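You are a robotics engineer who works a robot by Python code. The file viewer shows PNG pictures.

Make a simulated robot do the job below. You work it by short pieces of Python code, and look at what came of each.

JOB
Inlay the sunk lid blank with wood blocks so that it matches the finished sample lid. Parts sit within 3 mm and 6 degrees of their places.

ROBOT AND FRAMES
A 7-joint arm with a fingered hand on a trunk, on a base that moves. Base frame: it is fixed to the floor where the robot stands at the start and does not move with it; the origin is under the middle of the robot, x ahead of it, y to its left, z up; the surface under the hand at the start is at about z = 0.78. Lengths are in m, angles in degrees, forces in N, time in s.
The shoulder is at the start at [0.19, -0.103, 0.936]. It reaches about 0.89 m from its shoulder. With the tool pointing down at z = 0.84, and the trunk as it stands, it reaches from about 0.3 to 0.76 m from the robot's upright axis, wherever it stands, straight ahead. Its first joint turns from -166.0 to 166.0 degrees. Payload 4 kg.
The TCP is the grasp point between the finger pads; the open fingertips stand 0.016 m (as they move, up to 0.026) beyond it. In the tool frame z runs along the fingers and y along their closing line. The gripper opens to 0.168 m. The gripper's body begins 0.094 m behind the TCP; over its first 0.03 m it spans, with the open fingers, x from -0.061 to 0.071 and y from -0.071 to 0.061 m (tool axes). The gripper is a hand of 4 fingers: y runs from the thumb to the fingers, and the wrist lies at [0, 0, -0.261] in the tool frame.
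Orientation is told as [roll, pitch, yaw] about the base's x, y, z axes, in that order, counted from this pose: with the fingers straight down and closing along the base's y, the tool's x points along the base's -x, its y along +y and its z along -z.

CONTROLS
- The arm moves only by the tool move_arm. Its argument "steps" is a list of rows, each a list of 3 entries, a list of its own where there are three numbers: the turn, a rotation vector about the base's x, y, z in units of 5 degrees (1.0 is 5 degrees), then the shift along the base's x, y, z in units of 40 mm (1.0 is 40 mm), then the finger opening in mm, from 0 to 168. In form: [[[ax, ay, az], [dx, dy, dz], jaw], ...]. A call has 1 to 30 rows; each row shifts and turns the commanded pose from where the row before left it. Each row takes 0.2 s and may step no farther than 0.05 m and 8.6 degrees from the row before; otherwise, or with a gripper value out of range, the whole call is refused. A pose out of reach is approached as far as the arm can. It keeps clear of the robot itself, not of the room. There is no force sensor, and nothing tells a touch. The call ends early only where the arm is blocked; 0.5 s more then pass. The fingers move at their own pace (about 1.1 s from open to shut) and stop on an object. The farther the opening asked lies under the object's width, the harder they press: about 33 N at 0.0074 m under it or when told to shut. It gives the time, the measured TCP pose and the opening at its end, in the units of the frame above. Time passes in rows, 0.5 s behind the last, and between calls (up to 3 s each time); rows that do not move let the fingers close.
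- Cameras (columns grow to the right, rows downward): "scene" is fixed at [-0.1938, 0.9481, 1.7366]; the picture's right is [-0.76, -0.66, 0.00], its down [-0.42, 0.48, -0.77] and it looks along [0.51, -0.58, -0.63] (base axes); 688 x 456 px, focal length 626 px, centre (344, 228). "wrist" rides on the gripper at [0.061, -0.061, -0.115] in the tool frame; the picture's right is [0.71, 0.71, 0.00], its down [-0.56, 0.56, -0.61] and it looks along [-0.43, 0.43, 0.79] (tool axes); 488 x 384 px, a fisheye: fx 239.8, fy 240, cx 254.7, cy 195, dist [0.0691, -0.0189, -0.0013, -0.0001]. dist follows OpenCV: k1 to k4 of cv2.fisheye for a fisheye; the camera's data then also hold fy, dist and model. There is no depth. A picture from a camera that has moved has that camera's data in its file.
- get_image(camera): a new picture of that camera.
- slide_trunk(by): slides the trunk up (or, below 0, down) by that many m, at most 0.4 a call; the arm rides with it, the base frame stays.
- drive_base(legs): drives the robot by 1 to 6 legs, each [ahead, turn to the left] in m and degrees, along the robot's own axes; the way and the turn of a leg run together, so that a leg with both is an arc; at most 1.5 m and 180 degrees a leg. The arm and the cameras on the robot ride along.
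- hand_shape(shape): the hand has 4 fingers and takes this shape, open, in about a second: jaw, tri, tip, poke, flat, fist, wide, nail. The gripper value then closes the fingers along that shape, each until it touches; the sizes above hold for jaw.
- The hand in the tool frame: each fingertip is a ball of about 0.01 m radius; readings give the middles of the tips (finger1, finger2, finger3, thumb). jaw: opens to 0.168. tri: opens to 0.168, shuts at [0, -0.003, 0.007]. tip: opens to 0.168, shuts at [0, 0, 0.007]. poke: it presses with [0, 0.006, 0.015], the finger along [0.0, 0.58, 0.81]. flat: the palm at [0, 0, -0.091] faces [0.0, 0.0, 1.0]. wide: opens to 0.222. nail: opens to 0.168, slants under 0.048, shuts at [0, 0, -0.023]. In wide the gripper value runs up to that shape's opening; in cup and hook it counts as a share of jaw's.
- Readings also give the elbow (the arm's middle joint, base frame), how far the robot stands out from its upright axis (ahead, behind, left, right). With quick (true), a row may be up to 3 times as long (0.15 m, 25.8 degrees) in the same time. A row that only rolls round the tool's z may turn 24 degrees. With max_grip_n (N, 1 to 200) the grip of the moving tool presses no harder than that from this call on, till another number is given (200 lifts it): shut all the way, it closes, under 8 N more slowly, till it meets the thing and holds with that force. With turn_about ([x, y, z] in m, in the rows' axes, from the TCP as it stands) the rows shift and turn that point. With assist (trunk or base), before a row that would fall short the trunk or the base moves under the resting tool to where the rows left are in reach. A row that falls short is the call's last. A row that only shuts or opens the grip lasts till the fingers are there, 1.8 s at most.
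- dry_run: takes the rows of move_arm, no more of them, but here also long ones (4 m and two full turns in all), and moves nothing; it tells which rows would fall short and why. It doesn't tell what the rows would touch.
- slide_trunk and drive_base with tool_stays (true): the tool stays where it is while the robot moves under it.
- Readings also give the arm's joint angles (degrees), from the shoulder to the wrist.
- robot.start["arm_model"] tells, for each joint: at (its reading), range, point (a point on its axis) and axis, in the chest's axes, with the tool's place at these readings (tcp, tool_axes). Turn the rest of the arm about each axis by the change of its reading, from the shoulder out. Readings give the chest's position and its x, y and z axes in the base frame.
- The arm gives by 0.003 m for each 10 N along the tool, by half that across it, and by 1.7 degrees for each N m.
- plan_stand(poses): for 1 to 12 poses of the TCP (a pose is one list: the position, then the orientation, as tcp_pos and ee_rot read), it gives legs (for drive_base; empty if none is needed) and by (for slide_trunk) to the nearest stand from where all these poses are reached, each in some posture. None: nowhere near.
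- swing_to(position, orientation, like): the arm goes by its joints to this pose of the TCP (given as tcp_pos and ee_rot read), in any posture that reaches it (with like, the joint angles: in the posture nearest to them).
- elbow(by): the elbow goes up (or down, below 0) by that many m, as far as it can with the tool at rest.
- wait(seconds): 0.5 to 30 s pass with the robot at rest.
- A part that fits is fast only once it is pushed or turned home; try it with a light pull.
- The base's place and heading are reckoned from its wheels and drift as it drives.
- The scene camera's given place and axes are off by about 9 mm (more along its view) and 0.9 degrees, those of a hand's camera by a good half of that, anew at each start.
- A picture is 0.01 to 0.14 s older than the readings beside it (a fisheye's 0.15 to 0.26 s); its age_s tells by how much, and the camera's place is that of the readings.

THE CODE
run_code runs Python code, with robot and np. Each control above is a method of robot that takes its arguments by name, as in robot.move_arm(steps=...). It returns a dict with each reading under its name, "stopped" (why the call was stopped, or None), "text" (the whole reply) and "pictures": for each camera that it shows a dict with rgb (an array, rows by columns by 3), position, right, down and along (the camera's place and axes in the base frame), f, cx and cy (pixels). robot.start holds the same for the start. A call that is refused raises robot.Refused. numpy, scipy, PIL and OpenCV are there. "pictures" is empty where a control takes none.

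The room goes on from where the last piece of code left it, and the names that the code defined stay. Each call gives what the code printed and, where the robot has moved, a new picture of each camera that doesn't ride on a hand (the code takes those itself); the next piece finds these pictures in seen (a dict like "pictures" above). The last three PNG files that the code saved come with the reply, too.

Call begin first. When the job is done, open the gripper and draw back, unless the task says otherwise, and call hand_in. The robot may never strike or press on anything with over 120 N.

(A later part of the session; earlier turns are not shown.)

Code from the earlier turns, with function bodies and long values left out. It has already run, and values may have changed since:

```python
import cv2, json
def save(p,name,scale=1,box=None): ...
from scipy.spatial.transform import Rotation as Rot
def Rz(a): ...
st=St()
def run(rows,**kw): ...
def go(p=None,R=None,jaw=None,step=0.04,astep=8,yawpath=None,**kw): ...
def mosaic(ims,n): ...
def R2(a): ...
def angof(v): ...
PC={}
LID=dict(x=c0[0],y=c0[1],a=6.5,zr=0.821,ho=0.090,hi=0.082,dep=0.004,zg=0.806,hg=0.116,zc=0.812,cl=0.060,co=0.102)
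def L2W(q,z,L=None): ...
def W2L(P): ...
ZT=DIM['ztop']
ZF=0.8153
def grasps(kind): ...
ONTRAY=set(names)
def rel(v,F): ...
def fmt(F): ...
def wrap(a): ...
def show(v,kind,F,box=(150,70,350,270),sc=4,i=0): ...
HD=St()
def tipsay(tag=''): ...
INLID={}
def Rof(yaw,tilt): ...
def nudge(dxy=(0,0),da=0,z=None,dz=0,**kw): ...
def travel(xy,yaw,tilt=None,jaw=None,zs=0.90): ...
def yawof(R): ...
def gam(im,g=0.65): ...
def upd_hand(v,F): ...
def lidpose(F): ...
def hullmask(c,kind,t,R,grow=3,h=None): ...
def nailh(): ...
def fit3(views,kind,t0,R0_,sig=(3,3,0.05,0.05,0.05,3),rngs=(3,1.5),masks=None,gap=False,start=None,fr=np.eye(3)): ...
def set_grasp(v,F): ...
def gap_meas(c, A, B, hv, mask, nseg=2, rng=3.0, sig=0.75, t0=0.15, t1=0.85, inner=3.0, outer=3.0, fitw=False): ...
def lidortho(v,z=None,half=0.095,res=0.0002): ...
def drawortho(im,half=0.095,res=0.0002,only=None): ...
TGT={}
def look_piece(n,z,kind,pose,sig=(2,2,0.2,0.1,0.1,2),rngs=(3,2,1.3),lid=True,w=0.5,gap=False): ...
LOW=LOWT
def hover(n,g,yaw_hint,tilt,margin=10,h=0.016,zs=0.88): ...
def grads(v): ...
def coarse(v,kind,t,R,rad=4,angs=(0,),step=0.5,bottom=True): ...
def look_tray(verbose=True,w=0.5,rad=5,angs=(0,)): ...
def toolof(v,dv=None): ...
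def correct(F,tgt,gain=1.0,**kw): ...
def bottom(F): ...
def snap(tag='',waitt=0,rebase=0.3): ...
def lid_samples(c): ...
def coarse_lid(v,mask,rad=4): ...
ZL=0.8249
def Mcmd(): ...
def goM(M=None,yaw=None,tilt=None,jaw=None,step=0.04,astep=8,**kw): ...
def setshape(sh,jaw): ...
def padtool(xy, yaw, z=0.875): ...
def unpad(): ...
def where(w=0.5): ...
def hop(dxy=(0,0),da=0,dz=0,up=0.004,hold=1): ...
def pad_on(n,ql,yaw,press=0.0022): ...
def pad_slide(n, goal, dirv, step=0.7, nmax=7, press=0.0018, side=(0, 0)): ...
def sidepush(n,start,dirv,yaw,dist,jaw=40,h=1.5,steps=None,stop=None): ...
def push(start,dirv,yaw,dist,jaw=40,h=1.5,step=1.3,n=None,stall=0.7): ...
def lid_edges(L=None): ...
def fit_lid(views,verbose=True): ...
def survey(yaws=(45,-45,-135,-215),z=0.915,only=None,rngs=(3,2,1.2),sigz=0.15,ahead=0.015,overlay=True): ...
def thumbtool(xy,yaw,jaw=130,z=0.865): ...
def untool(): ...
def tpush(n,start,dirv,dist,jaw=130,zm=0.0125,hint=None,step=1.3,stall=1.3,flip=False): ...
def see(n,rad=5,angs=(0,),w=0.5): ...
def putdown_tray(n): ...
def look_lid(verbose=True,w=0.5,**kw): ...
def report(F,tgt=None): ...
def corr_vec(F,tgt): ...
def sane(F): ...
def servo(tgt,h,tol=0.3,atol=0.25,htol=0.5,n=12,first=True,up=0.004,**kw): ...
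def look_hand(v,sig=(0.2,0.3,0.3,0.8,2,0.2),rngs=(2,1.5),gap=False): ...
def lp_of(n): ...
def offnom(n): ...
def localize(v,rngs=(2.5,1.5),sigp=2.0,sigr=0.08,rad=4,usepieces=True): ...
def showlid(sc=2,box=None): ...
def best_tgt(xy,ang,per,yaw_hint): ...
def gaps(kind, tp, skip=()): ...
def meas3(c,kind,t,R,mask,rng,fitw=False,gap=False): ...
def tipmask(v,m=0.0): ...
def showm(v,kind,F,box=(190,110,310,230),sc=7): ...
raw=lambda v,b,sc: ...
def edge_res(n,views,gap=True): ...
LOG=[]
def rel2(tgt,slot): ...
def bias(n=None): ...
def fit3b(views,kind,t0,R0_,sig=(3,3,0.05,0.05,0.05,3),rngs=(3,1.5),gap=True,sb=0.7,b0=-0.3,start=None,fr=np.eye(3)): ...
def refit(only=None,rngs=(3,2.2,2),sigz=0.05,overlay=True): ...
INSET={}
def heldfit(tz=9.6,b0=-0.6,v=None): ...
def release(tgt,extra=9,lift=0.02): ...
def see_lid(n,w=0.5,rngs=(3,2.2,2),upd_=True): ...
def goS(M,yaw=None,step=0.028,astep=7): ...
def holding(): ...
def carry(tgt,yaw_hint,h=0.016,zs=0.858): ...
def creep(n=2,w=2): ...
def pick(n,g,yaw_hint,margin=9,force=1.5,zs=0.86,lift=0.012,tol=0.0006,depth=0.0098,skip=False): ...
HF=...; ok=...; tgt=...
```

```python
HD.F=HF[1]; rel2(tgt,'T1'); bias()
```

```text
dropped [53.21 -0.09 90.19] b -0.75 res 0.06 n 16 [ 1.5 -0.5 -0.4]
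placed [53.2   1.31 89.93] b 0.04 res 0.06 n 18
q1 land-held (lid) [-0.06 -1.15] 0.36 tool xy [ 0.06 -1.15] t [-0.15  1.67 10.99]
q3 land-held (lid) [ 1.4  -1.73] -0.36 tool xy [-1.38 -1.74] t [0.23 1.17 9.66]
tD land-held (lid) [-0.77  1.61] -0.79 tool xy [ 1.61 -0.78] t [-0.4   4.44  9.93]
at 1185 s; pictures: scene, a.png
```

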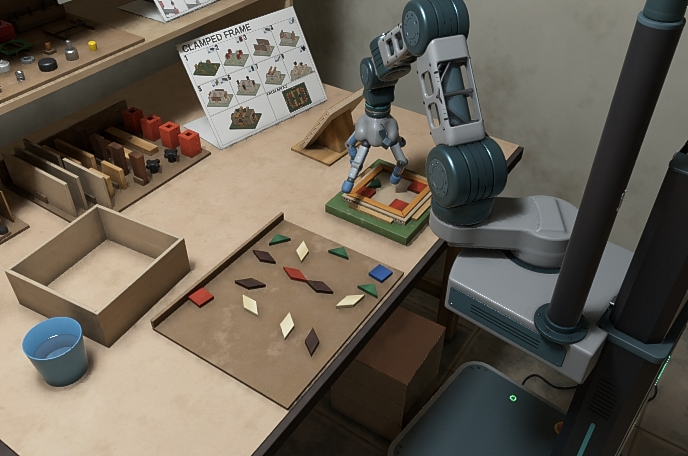

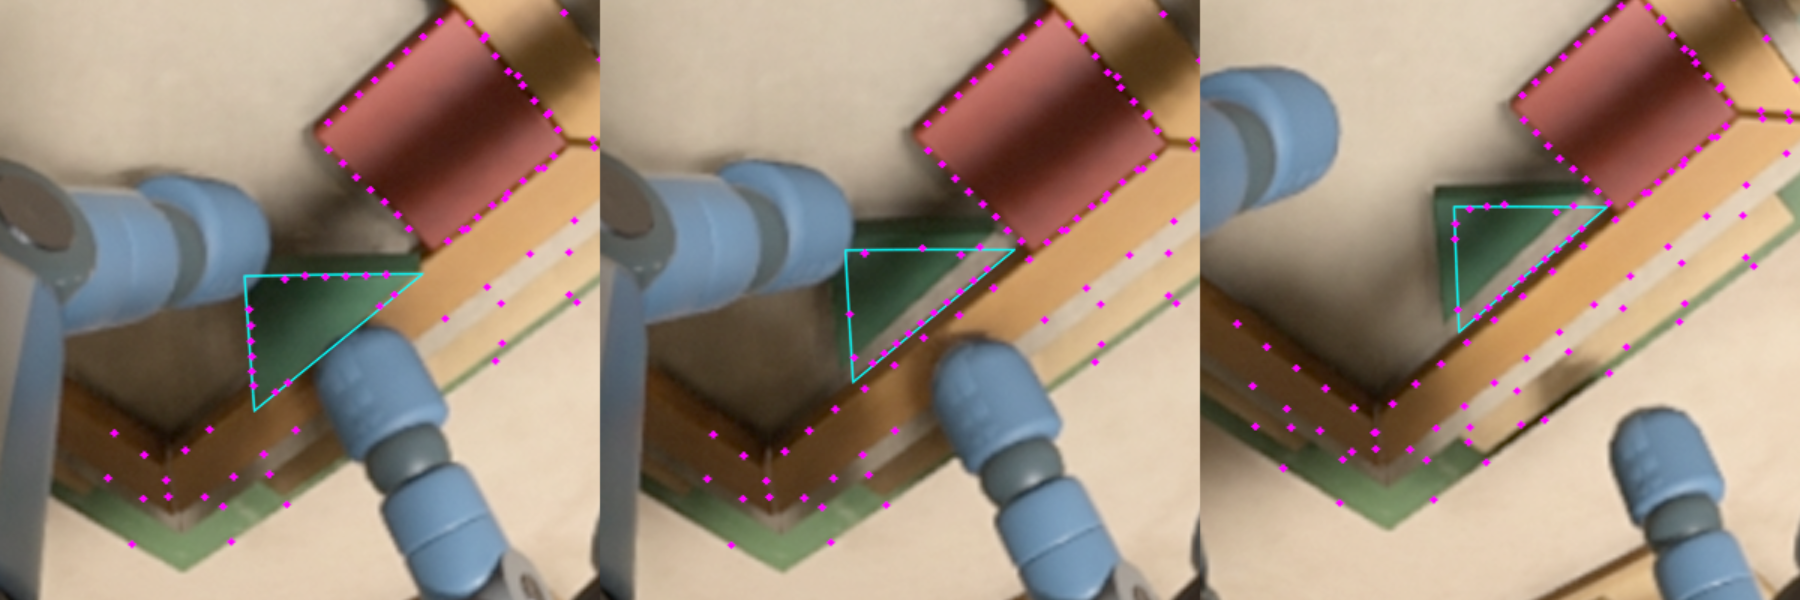

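```python
def find_lid(v,kind,lp,rad=8,angs=(-6,-3,0,3,6)):
    t,R=np.r_[L2W(np.array(lp[:2])/1000,0)[0,:2],ZL],Rz(LID['a']+lp[2]); x=coarse(v,kind,t,R,rad,angs)
    return fit3b(v,kind,t+np.r_[x[:2],0]/1000,Rz(x[5])@R,sig=(2,2,0.05,0.2,0.2,3),rngs=(3,2.2,2))
F=find_lid(HD.v,'tr',(49,0,90),rad=4); print(lidpose(F),F['res'],F['n'],F['b']); save(showm(HD.v,'tr',F,(190,80,305,200),7),'a.png')
```

```text
[47.949  -0.1139 91.7871] 0.27110434446812853 24 -0.5521608619208561
at 1185 s; pictures: a.png
```

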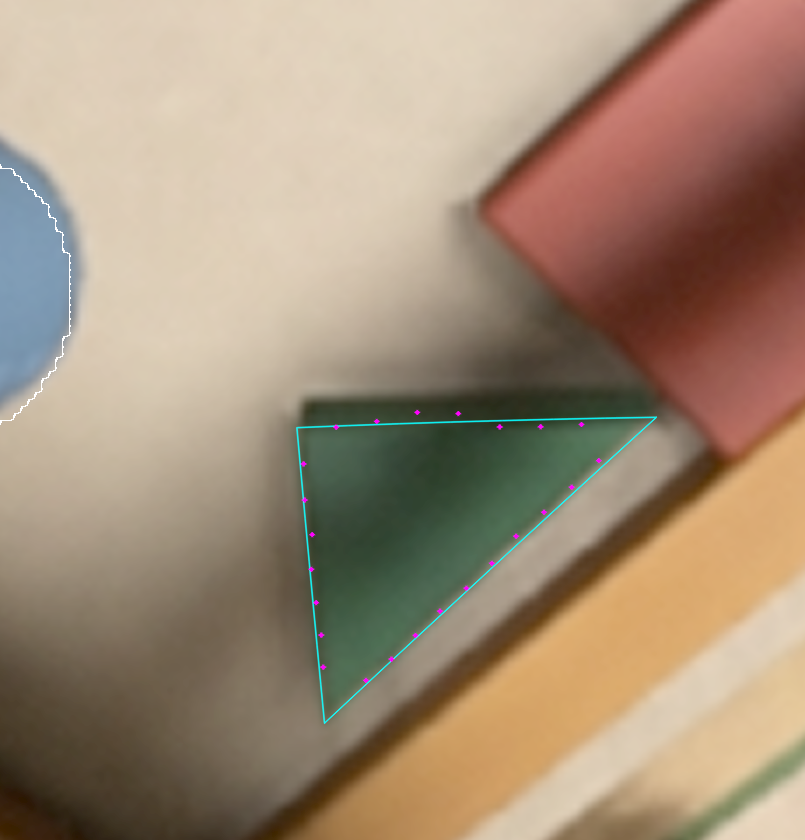

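```python
INLID['tD'][1]=F['pose'].copy(); LOG[-1]['land']=lidpose(F)
def push(start,dirv,yaw,dist,jaw=40,h=1.5,step=1.3,n=None,stall=0.7,lat=True):
    q=L2W(np.array(start)/1000,0)[0,:2]; dl=np.array(dirv,float); dl/=np.linalg.norm(dl); d=R2(LID['a'])@dl; HD.held=False; HD.moving=n; nl=np.array([-dl[1],dl[0]]); nw=R2(LID['a'])@nl
    travel(q,yaw,0,jaw,zs=0.858); nudge(z=ZF+LOW+0.014,step=0.015); M=where()
    nudge(q-M[:2],dz=(ZF+LOW+h/1000+0.0004)-M[2],step=0.006); M0=where(); s0=(W2L(M0)[0]*1000-start)@dl; s=s0; log=[]; la=(W2L(M0)[0]*1000-start)@nl
    while s<dist-0.3:
        ds=min(step,dist-s) if dist-s<5 else dist-s-3.9; ds=max(ds,1.1); nudge((d*ds-(nw*la*0.6 if lat and abs(la)>0.25 else 0))/1000,step=0.003); s+=ds; M=where(); act=(W2L(M)[0]*1000-start)@dl; la=(W2L(M)[0]*1000-start)@nl; log.append((round(s,1),round(act,1),round(la,1),round((M[2]-ZF-LOW)*1000,1)))
        if s-act>stall+0.8: break
    print('push (cmd,act,lat,h)',[tuple(map(float,l)) for l in log])
    nudge(-d*0.003); nudge(dz=0.016,step=0.008); HD.moving=None
goM(Mcmd(),jaw=6)
push((27,0.1),(1,0),-173.3,15.2,jaw=6,h=0.5,stall=1.2,n='tD')
go(jaw=90); INLID['tD'][1]=np.r_[L2W(np.array([56.4,0])/1000,0)[0,:2],LID['a']+90]; F=see_lid('tD'); save(showlid(),'a.png')
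```

```text
push (cmd,act,lat,h) [(11.3, 12.1, 0.3, 1.3), (12.6, 12.9, 0.3, 1.3), (13.9, 13.5, 0.1, 1.8), (15.2, 14.1, 0.0, 1.9)]
tD [56.72 -0.19 89.96] sd [0.06 0.12 0.28] n 24 b -0.64 res 0.09 | M [38.9  0.1] z 20.6 loc 26
at 1200 s; pictures: scene, a.png
```

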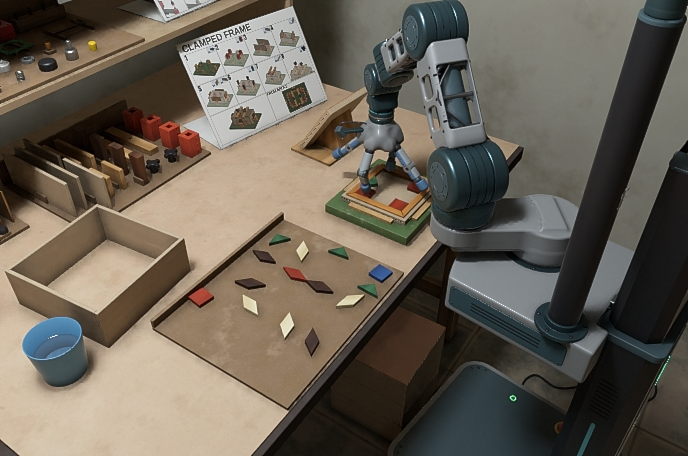

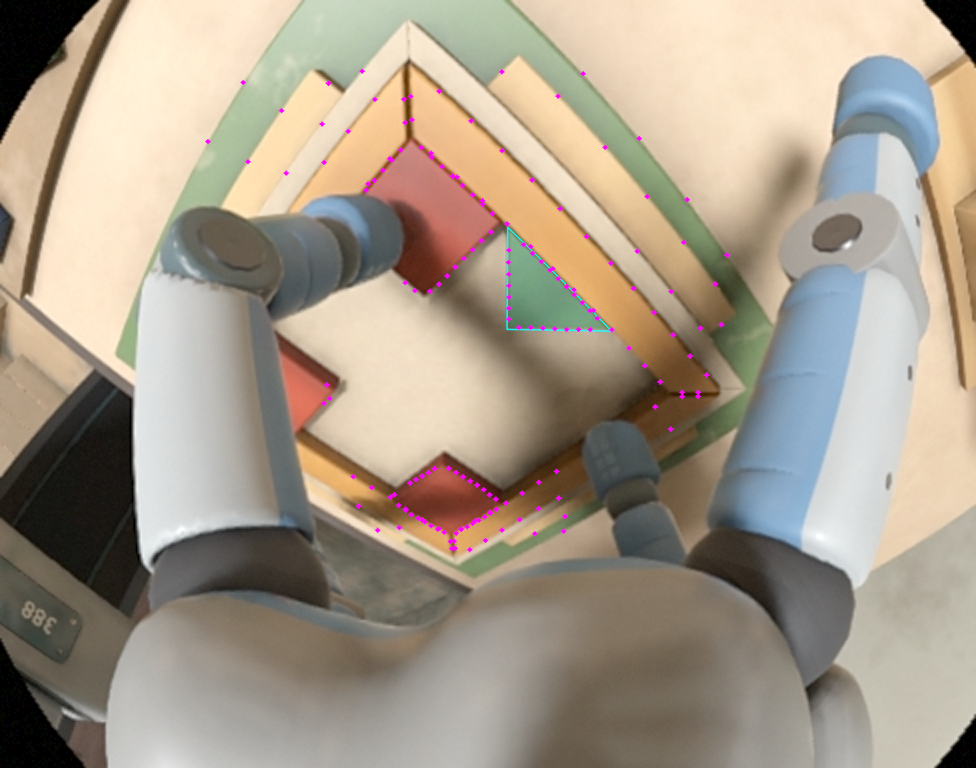

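```python
survey()
goM(Mcmd(),jaw=35)
ok=pick('tA',grasps('tr')[0],-119,margin=9,zs=0.88)
```

```text
lid offset [ 0.38 -0.04 -0.12] sd [0.06 0.06 0.04] n 261
s4 [  0.22 -72.96   0.12] b -0.02 sd [0.17 0.04 0.06] n 111 res 0.23 off [ 0.22 -0.09  0.12  0.24]
s1 [  -0.46   73.33 -179.99] b -0.10 sd [0.14 0.04 0.05] n 110 res 0.14 off [-0.46  0.46  0.01  0.66]
s2 [73.32  0.47 89.95] b -0.17 sd [0.04 0.13 0.06] n 112 res 0.19 off [ 0.45  0.47 -0.05  0.65]
s3 [-72.95  -0.04 -89.93] b -0.23 sd [0.04 0.14 0.05] n 112 res 0.22 off [-0.08 -0.04  0.07  0.09]
q1 [46.71 46.6   0.06] b -0.64 sd [0.05 0.04 0.19] n 128 res 0.12 off [0.84 0.73 0.06 1.12]
q3 [-46.58  46.54 -89.96] b -0.68 sd [0.04 0.04 0.19] n 128 res 0.17 off [-0.71  0.67  0.04  0.97]
q4 [-46.53 -46.46   0.21] b -0.55 sd [0.05 0.05 0.21] n 128 res 0.30 off [-0.66 -0.59  0.21  0.89]
tD [56.51  0.07 89.93] b -0.51 sd [0.05 0.09 0.23] n 96 res 0.21 off [ 0.59  0.07 -0.07  0.6 ]
tray dx [-0.8   0.22 -0.13  0.    0.    0.45] sd [0.11 0.23 0.42 0.05 0.05 0.36] n 18 res 0.05 | err [-0.89  0.07] 0.89 depth -7.41 cmd -7.16
tray dx [ 0.52  0.22 -0.33  0.    0.   -0.67] sd [0.1  0.23 0.42 0.05 0.05 0.24] n 21 res 0.09 | err [1.03 0.11] -0.78 depth 6.66 cmd 6.79
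tray dx [ 0.43  0.17 -0.53  0.    0.   -0.51] sd [0.1  0.24 0.4  0.05 0.05 0.26] n 19 res 0.12 | err [0.4  0.46] -0.22 depth 5.38 cmd 6.27
tray dx [ 0.75  0.36 -0.24  0.    0.   -0.71] sd [0.11 0.23 0.43 0.05 0.05 0.27] n 19 res 0.14 | err [-0.23  0.29] -0.12 depth 5.20 cmd 5.78
w [21.5] z [0.8063]
tray dx [ 0.    0.48 -0.25  0.   -0.   -1.02] sd [0.17 0.27 0.45 0.05 0.05 0.45] n 16 res 0.08 | err [-0.58 -0.41] -0.84 depth 8.40 cmd 9.13
closed w 24.4 f2 [ 0.9 19.9  5.8] th [  0.2 -22.4   5.9] side [120.1   0.5  -8.7] z 0.8072 0.8056
in hand [-0.59 -4.62 10.7 ]
lifted dx [ 0.08  0.27  0.15 -0.37  0.63 -0.06] sd [0.13 0.13 0.25 0.72 0.7  0.19] n 14 res 0.12
lifted w 23.8 f2 [-0.8 20.2  6.8] th [ -0.6 -21.1   6.7] side [120.1   0.5  -8.7] z 0.8154 0.817
OK
at 1234 s; pictures: scene, s.png, a.png
```

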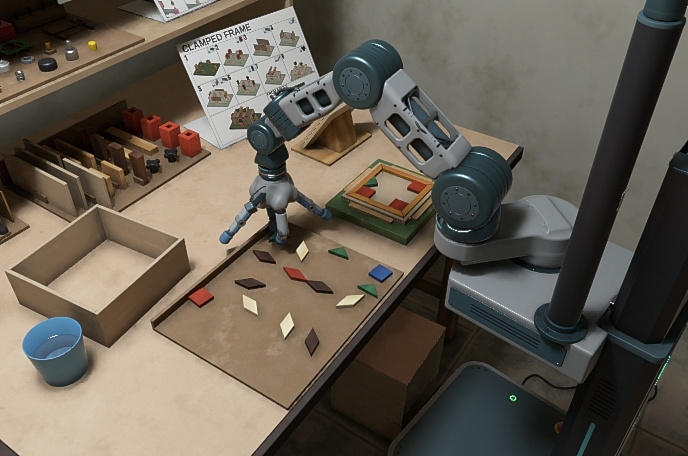

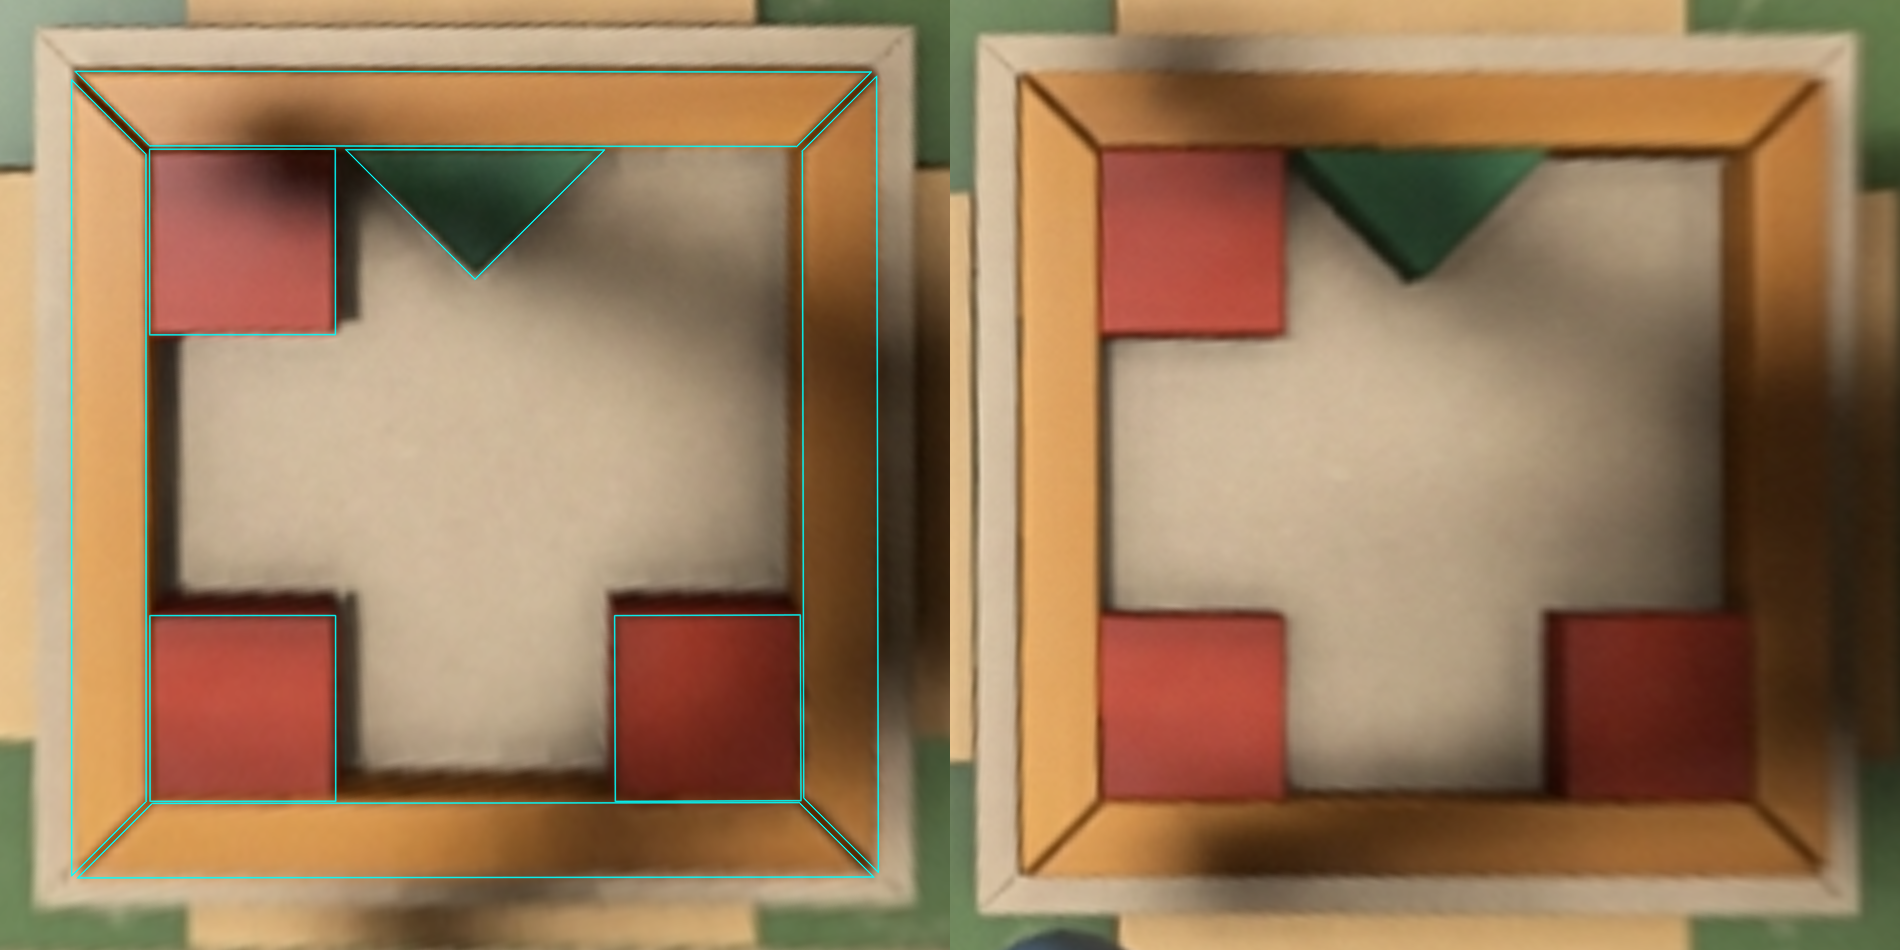

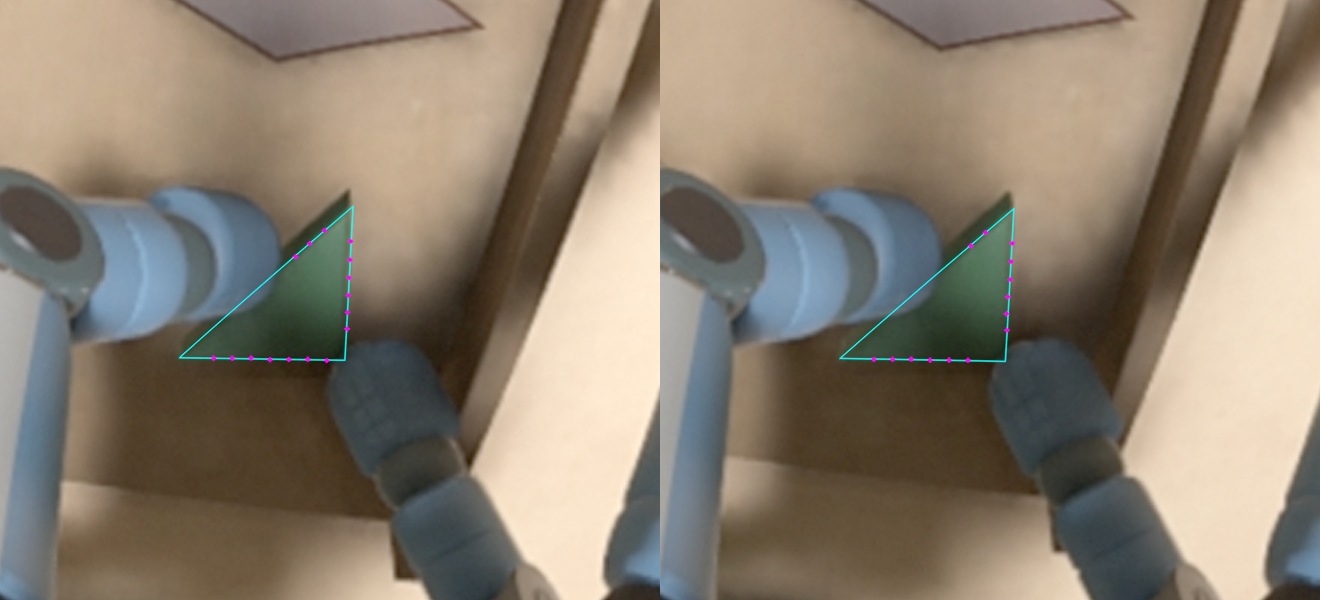

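```python
def release(tgt,extra=1.5,lift=0.02,rad=7):
    a=showlid(); w=st.r['gripper_width']*1000; held=lidpose(HD.F); tH,RH=HD.F['t'].copy(),HD.F['R'].copy()
    go(jaw=w+extra); v=snap('rel0',0.6,rebase=0); HD.held=False; HD.moving=HD.n; localize(v); print('w',w,'->',st.r['gripper_width']*1000)
    F=find_lid(v,HD.kind,held,rad); print('dropped',np.round(lidpose(F),2),'b %.2f res %.2f n %d'%(F['b'],F['res'],F['n']),np.round(v['dv'][:3]*1000,1)); HD.v,HD.F=v,F; HD.v0=v; b=showlid()
    go(jaw=w+extra+5); nudge(dz=lift,step=0.007); go(jaw=90)
    v=snap('rel',0.6); localize(v); HD.moving=None
    F=find_lid(v,HD.kind,held,rad); print('placed',np.round(lidpose(F),2),'b %.2f res %.2f n %d'%(F['b'],F['res'],F['n'])); HD.v,HD.F=v,F
    INLID[HD.n]=[HD.kind,F['pose'].copy()]; INSET[HD.n]=F['b']
    cr=lambda im:im[150:550,310:710]
    save(cv2.resize(np.hstack([cr(a),cr(b),cr(showlid())]),None,fx=1.5,fy=1.5),'a.png'); return F
def rel2(tgt,slot,**kw):
    held=lidpose(HD.F).copy(); vh=HD.v; Fh=HD.F; t0=rel(vh,Fh)[0]; yaw=st.yaw
    F=release(tgt,**kw); TGT[HD.n]=slot; LOG.append(dict(n=HD.n,held=held,vh=vh,Fh=Fh,t=t0,yaw=yaw,vr=HD.v,land=lidpose(F)))
    return F
creep(2,2)
if holding():
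    tgt=best_tgt((-49.5,0,),270,360,-83); print(tgt,gaps('tr',tgt))
    if carry(tgt,-83):
        ok=servo(tgt,10.6,tol=0.6,atol=0.8,htol=0.6,n=5); print(ok); HF=heldfit(tz=HD.t0[2]*1000)
        if ok: HD.F=HF[1]; rel2(tgt,'T3'); bias()
```

```text
creep [-0.01  0.02  0.76 -1.42  1.31 -0.15] n 14 res 0.14 w 23.8
  creep [-0.03  0.03  0.72 -1.88  1.3  -0.1 ] n 14 res 0.16 w 23.8
[-49.5   0.  -90. ] {'q3': 2.08, 'q4': 2.06}
yaw -82.6 [-34.2, 71.3, 19.9, 128.4, 0.1, 31.8, -44.3] 0.023
  err [ 1.5  -0.43 -0.07] nail 15.4 bot 14.3 tilt [-1.6 -0.5] | loc n21 r0.17 [ 1.4  0.2 -0.4] | fit [ 0.2 -0.1  0.1 -0.6  1.7  0.1] n14 r0.11 w 23.0
  err [ 0.    0.11 -0.09] nail 11.2 bot 10.1 tilt [-2.2 -0.3] | loc n19 r0.24 [1.3 0.1 0.1] | fit [ 0.2 -0.1  0.1 -0.4  2.3  0. ] n14 r0.11 w 23.0
True
  held False t [-0.69 -4.33 10.7 ] [-49.15   0.26 -90.06] res 0.09 b -0.57 14
  held True t [-0.74 -4.31 10.7 ] [-49.13   0.2  -89.95] res 0.31 b -0.89 15
w 23.0 -> 23.7
dropped [-49.17   0.28 -93.22] b 0.07 res 0.34 n 15 [1.3 0.1 0.2]
placed [-48.55   0.63 -94.65] b -0.65 res 0.10 n 24
q1 land-held (lid) [-0.06 -1.15] 0.36 tool xy [ 0.06 -1.15] t [-0.15  1.67 10.99]
q3 land-held (lid) [ 1.4  -1.73] -0.36 tool xy [-1.38 -1.74] t [0.23 1.17 9.66]
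tD land-held (lid) [-6.02  0.19] 1.07 tool xy [ 0.15 -6.03] t [-0.4   4.44  9.93]
tA land-held (lid) [0.58 0.42] -4.7 tool xy [0.41 0.59] t [-0.74 -4.31 10.7 ]
at 1252 s; pictures: scene, a.png
```

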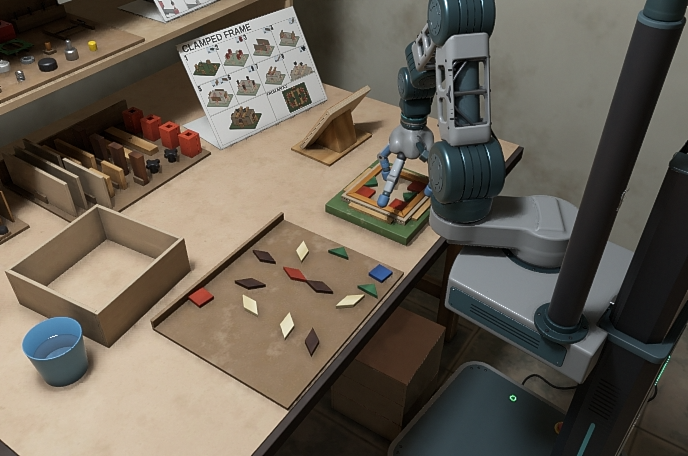

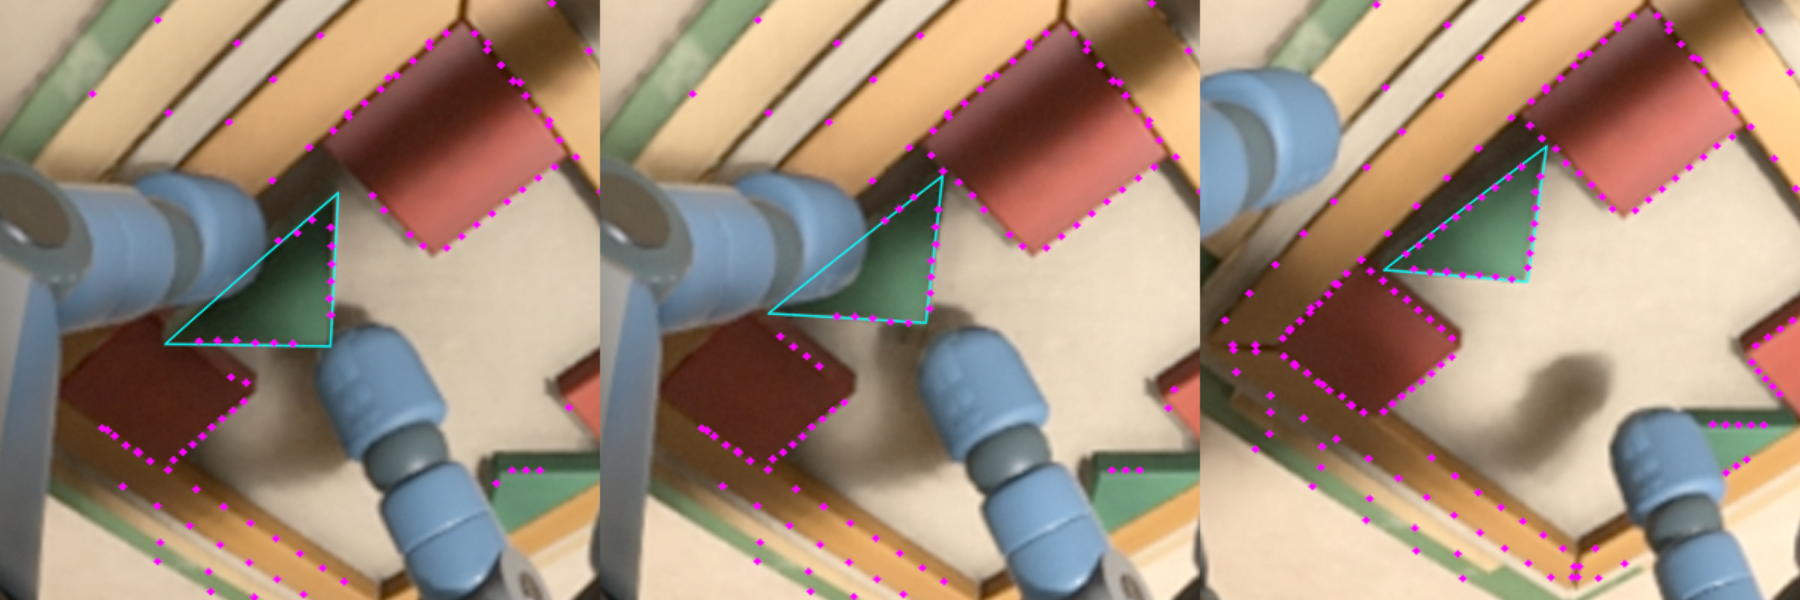

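```python
def seat_tri(n,k,yaw,r0=26.5,lat=0.0,end=42.2):
    d=R2(90*k)@np.array([0,-1.]); nl=np.array([-d[1],d[0]])
    goM(Mcmd(),jaw=6); push(d*r0+nl*lat+[0.05,0.05],d,yaw,end-r0,jaw=6,h=0.5,stall=1.2,n=n)
    INLID[n][1]=np.r_[L2W(d*56.5/1000,0)[0,:2],LID['a']+90*k]
seat_tri('tA',3,6.7)
survey()
goM(Mcmd(),jaw=35)
ok=pick('tB',grasps('tr')[0],-168,margin=9,zs=0.88)
```

```text
push (cmd,act,lat,h) [(11.8, 11.9, -0.1, 0.8), (13.1, 12.7, 0.4, 0.8), (14.4, 13.6, -0.1, 0.8), (15.7, 13.8, -0.2, 0.7)]
lid offset [-0.52  0.23 -0.14] sd [0.06 0.06 0.04] n 270
s4 [  0.4  -72.9    0.07] b -0.01 sd [0.17 0.04 0.06] n 112 res 0.24 off [ 0.4  -0.03  0.07  0.4 ]
s1 [ -0.52  73.32 179.98] b -0.15 sd [0.14 0.04 0.05] n 110 res 0.13 off [-0.52  0.45 -0.02  0.69]
s2 [73.19  0.52 89.94] b -0.21 sd [0.04 0.14 0.06] n 112 res 0.17 off [ 0.32  0.52 -0.06  0.61]
s3 [-73.02  -0.   -89.99] b -0.24 sd [0.04 0.14 0.05] n 111 res 0.18 off [-0.15 -0.    0.01  0.15]
q1 [46.64 46.57  0.01] b -0.67 sd [0.04 0.04 0.19] n 127 res 0.14 off [0.77 0.7  0.01 1.04]
q3 [-46.58  46.56 -89.9 ] b -0.70 sd [0.05 0.04 0.19] n 128 res 0.21 off [-0.71  0.69  0.1   0.99]
q4 [-46.53 -46.4    0.34] b -0.48 sd [0.05 0.05 0.2 ] n 128 res 0.24 off [-0.66 -0.53  0.34  0.84]
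tD [56.41  0.06 89.98] b -0.52 sd [0.05 0.09 0.23] n 96 res 0.23 off [ 0.5   0.06 -0.02  0.51]
tA [-56.16   0.97 -89.79] b -0.48 sd [0.05 0.08 0.23] n 93 res 0.21 off [-0.25  0.97  0.21  1.  ]
tray dx [-0.4  -1.02  0.2  -0.    0.   -0.  ] sd [0.25 0.24 0.46 0.05 0.05 0.39] n 18 res 0.09 | err [-0.15 -1.53] -0.17 depth -6.72 cmd -6.95
tray dx [-0.96 -0.2  -0.31  0.    0.   -0.39] sd [0.26 0.22 0.44 0.05 0.05 0.23] n 20 res 0.10 | err [-1.2  -0.41] -0.06 depth 6.11 cmd 6.46
tray dx [-0.36  0.18  0.   -0.    0.   -0.36] sd [0.26 0.23 0.44 0.05 0.05 0.25] n 18 res 0.11 | err [-0.12  0.34] -0.03 depth 6.81 cmd 6.67
w [21.5] z [0.8074]
tray dx [ 0.73 -3.43 -0.09  0.    0.   -0.87] sd [0.22 0.29 0.45 0.05 0.05 0.41] n 15 res 0.19 | err [ 1.02 -4.35] -0.55 depth 8.92 cmd 9.34
closed w 21.8 f2 [-0.6 25.7  7.1] th [ -0.4 -17.    6.4] side [120.5  -0.2  -8.8] z 0.8065 0.8054
in hand [ 0.14  0.17 10.18]
lifted dx [ 0.32 -0.6  -0.03  0.31  1.54  0.02] sd [0.13 0.13 0.25 0.67 0.6  0.19] n 14 res 0.12
lifted w 21.1 f2 [-0.5 25.2  7.9] th [ -0.4 -17.    6.4] side [120.5  -0.2  -8.8] z 0.8175 0.8174
OK
at 1296 s; pictures: scene, s.png, a.png
```

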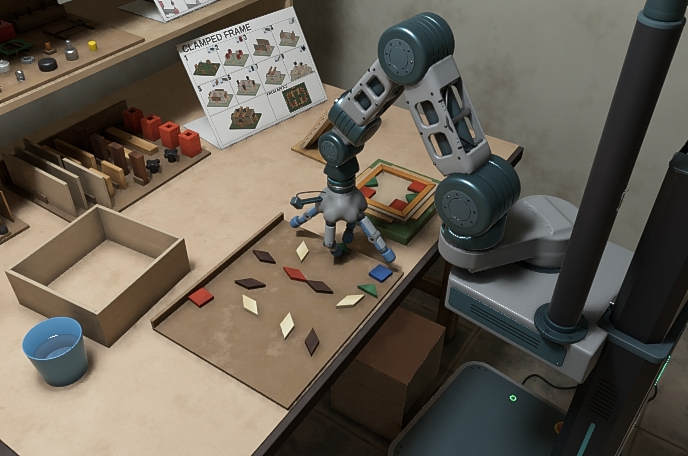

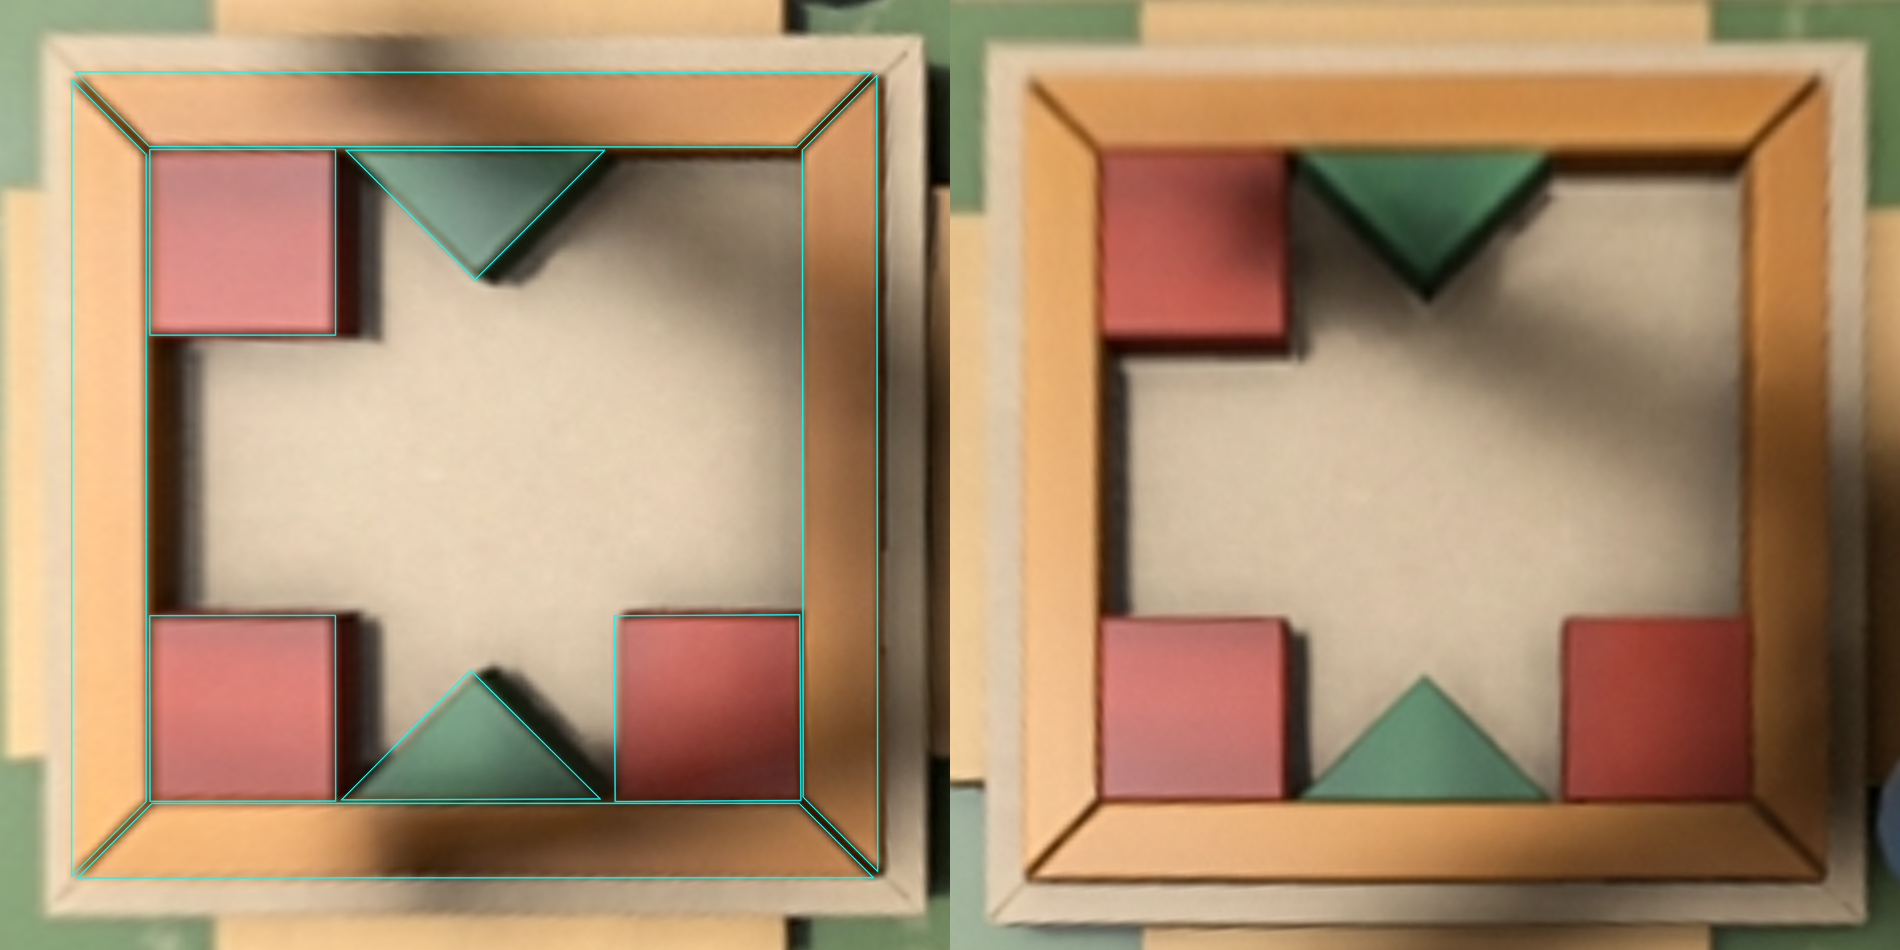

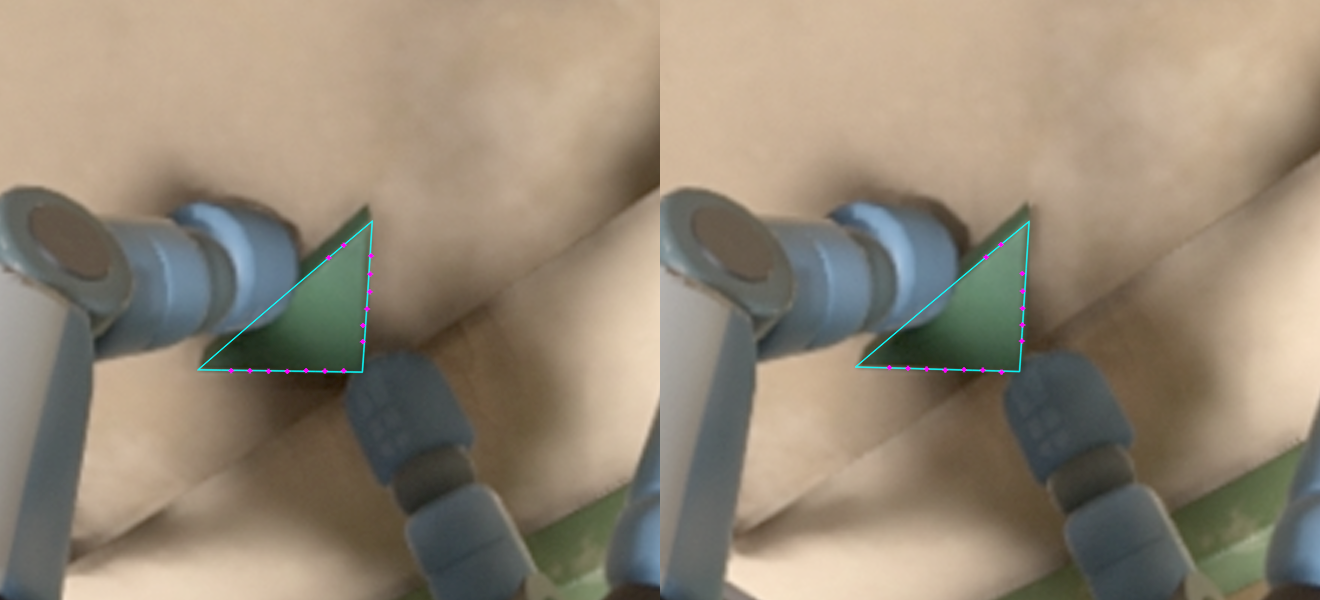

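```python
creep(2,2)
if holding():
    tgt=best_tgt((0,47.5),180,360,-173); print(tgt,gaps('tr',tgt))
    if carry(tgt,-173):
        ok=servo(tgt,10.6,tol=0.6,atol=0.8,htol=0.6,n=5); print(ok); HF=heldfit(tz=HD.t0[2]*1000)
        if ok: HD.F=HF[1]; rel2(tgt,'T2'); bias()
```

```text
creep [ 0.1  -0.08 -0.82  1.91 -0.24 -0.05] n 14 res 0.30 w 21.1
  creep [ 0.1  -0.08 -0.81  2.02 -0.27 -0.06] n 14 res 0.25 w 21.1
[   0.    47.5 -180. ] {'q1': 2.19, 'q3': 2.15}
yaw -172.9 [-42.4, 69.2, 24.3, 121.3, 0.2, 34.6, 55.9] 0.0211
  err [1.09 0.06 0.14] nail 14.9 bot 14.2 tilt [-1.3 -0. ] | loc n21 r0.21 [ 1.1 -0.3 -0.8] | fit [ 0.4 -0.7 -0.  -0.3  1.4  0.1] n15 r0.12 w 21.1
  err [ 0.05 -0.44  0.14] nail 10.6 bot 10.0 tilt [-1.9  0.4] | loc n21 r0.24 [ 1.5 -0.7 -0.7] | fit [ 0.4 -0.7 -0.   0.1  2.   0.1] n15 r0.13 w 21.1
True
  held False t [-0.25 -0.42 10.17] [   0.05   46.98 -179.41] res 0.18 b -0.36 14
  held True t [ 0.23 -0.6  10.17] [   0.53   47.17 -179.16] res 0.16 b -0.48 14
w 21.1 -> 21.8
dropped [   1.26   42.22 -178.96] b -0.49 res 0.22 n 16 [ 1.4 -0.7 -0.4]
placed [  1.32  42.19 179.89] b -0.28 res 0.38 n 23
q1 land-held (lid) [-0.06 -1.15] 0.36 tool xy [ 0.06 -1.15] t [-0.15  1.67 10.99]
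q3 land-held (lid) [ 1.4  -1.73] -0.36 tool xy [-1.38 -1.74] t [0.23 1.17 9.66]
tD land-held (lid) [-6.02  0.19] 1.07 tool xy [ 0.15 -6.03] t [-0.4   4.44  9.93]
tA land-held (lid) [0.58 0.42] -4.7 tool xy [0.41 0.59] t [-0.74 -4.31 10.7 ]
tB land-held (lid) [ 0.79 -4.98] -0.95 tool xy [0.75 4.99] t [ 0.23 -0.6  10.17]
at 1311 s; pictures: scene, a.png
```

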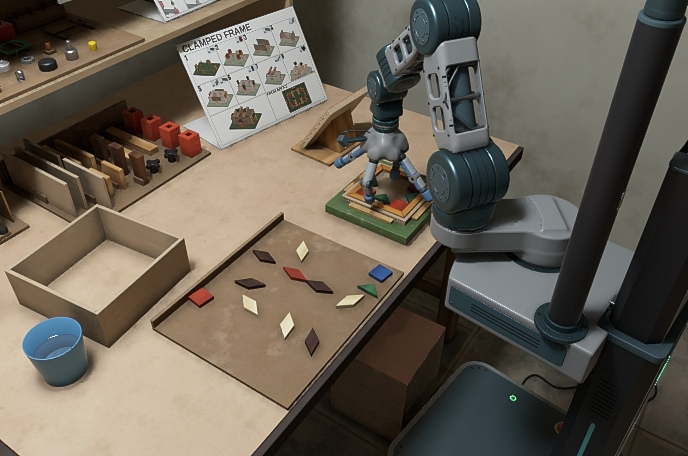

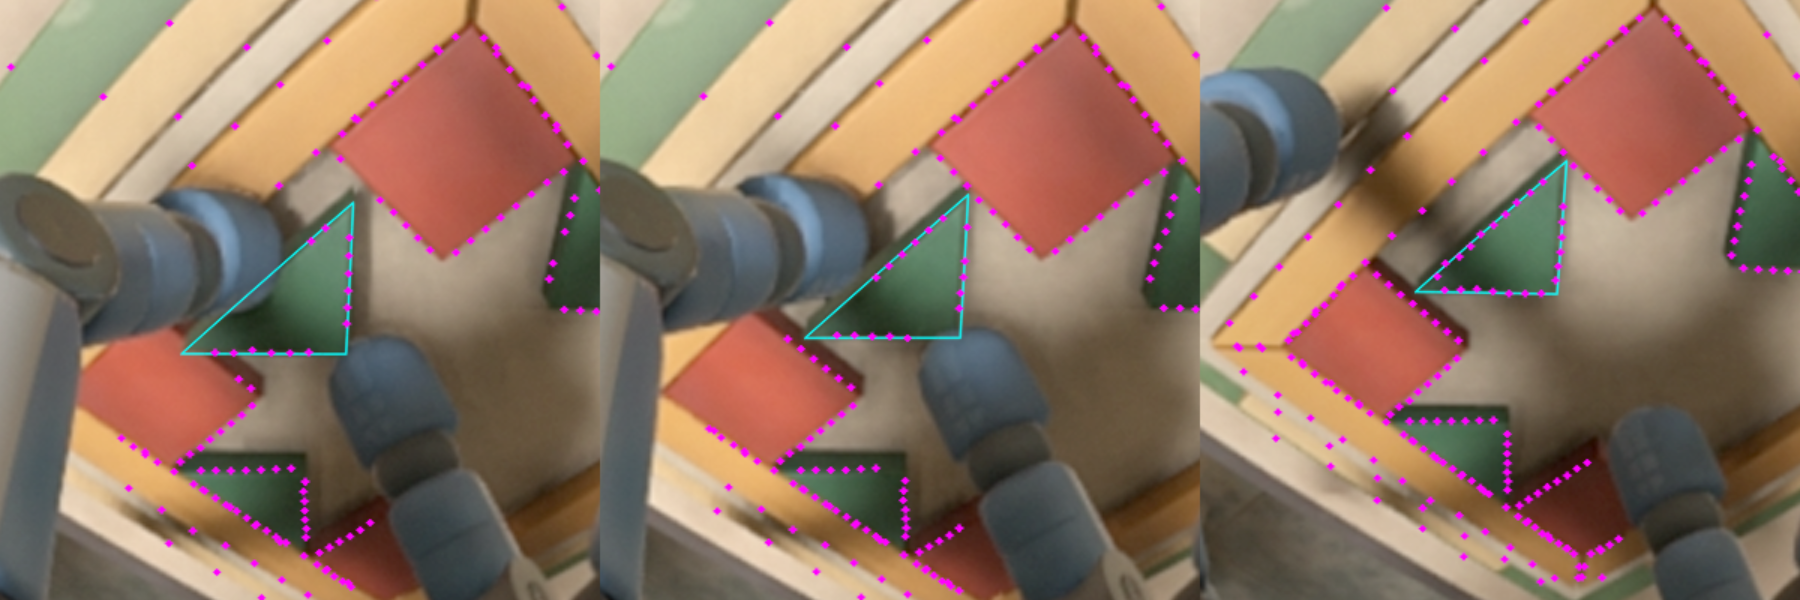

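```python
seat_tri('tB',2,-83.3,r0=20.5,lat=0.0)
seat_tri('tA',3,6.7,r0=33,lat=0.9,end=41.5)
survey()
```

```text
push (cmd,act,lat,h) [(17.8, 17.2, -0.1, 0.2), (19.1, 18.0, -0.2, 0.3), (20.4, 18.6, -0.4, 0.5), (21.7, 19.1, 0.2, 0.7)]
push (cmd,act,lat,h) [(4.6, 4.4, -0.5, 1.2), (5.9, 5.9, 0.6, 1.1), (7.2, 7.0, 0.2, 1.1), (8.5, 7.9, 0.2, 1.3)]
lid offset [-0.66  0.6  -0.06] sd [0.06 0.06 0.04] n 263
s4 [  0.35 -72.9    0.14] b -0.01 sd [0.17 0.04 0.06] n 109 res 0.17 off [ 0.35 -0.03  0.14  0.35]
s1 [  -0.47   73.32 -179.97] b -0.16 sd [0.13 0.04 0.05] n 110 res 0.12 off [-0.47  0.45  0.03  0.65]
s2 [73.25  0.41 89.98] b -0.20 sd [0.04 0.14 0.06] n 112 res 0.17 off [ 0.38  0.41 -0.02  0.56]
s3 [-73.04   0.03 -90.01] b -0.21 sd [0.04 0.14 0.06] n 112 res 0.19 off [-0.17  0.03 -0.01  0.17]
q1 [46.67 46.58  0.11] b -0.67 sd [0.04 0.04 0.19] n 128 res 0.13 off [0.8  0.71 0.11 1.07]
q3 [-46.53  46.49 -90.01] b -0.63 sd [0.04 0.04 0.19] n 128 res 0.19 off [-0.66  0.62 -0.01  0.9 ]
q4 [-46.48 -46.45   0.21] b -0.56 sd [0.05 0.05 0.21] n 128 res 0.23 off [-0.61 -0.58  0.21  0.85]
tD [56.43  0.08 89.97] b -0.51 sd [0.05 0.09 0.23] n 96 res 0.20 off [ 0.52  0.08 -0.03  0.53]
tA [-56.14   0.12 -89.76] b -0.47 sd [0.05 0.09 0.24] n 95 res 0.20 off [-0.23  0.12  0.24  0.26]
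tB [  -0.31   55.73 -179.93] b -0.56 sd [0.07 0.04 0.2 ] n 96 res 0.15 off [-0.31 -0.18  0.07  0.36]
at 1352 s; pictures: scene, s.png
```

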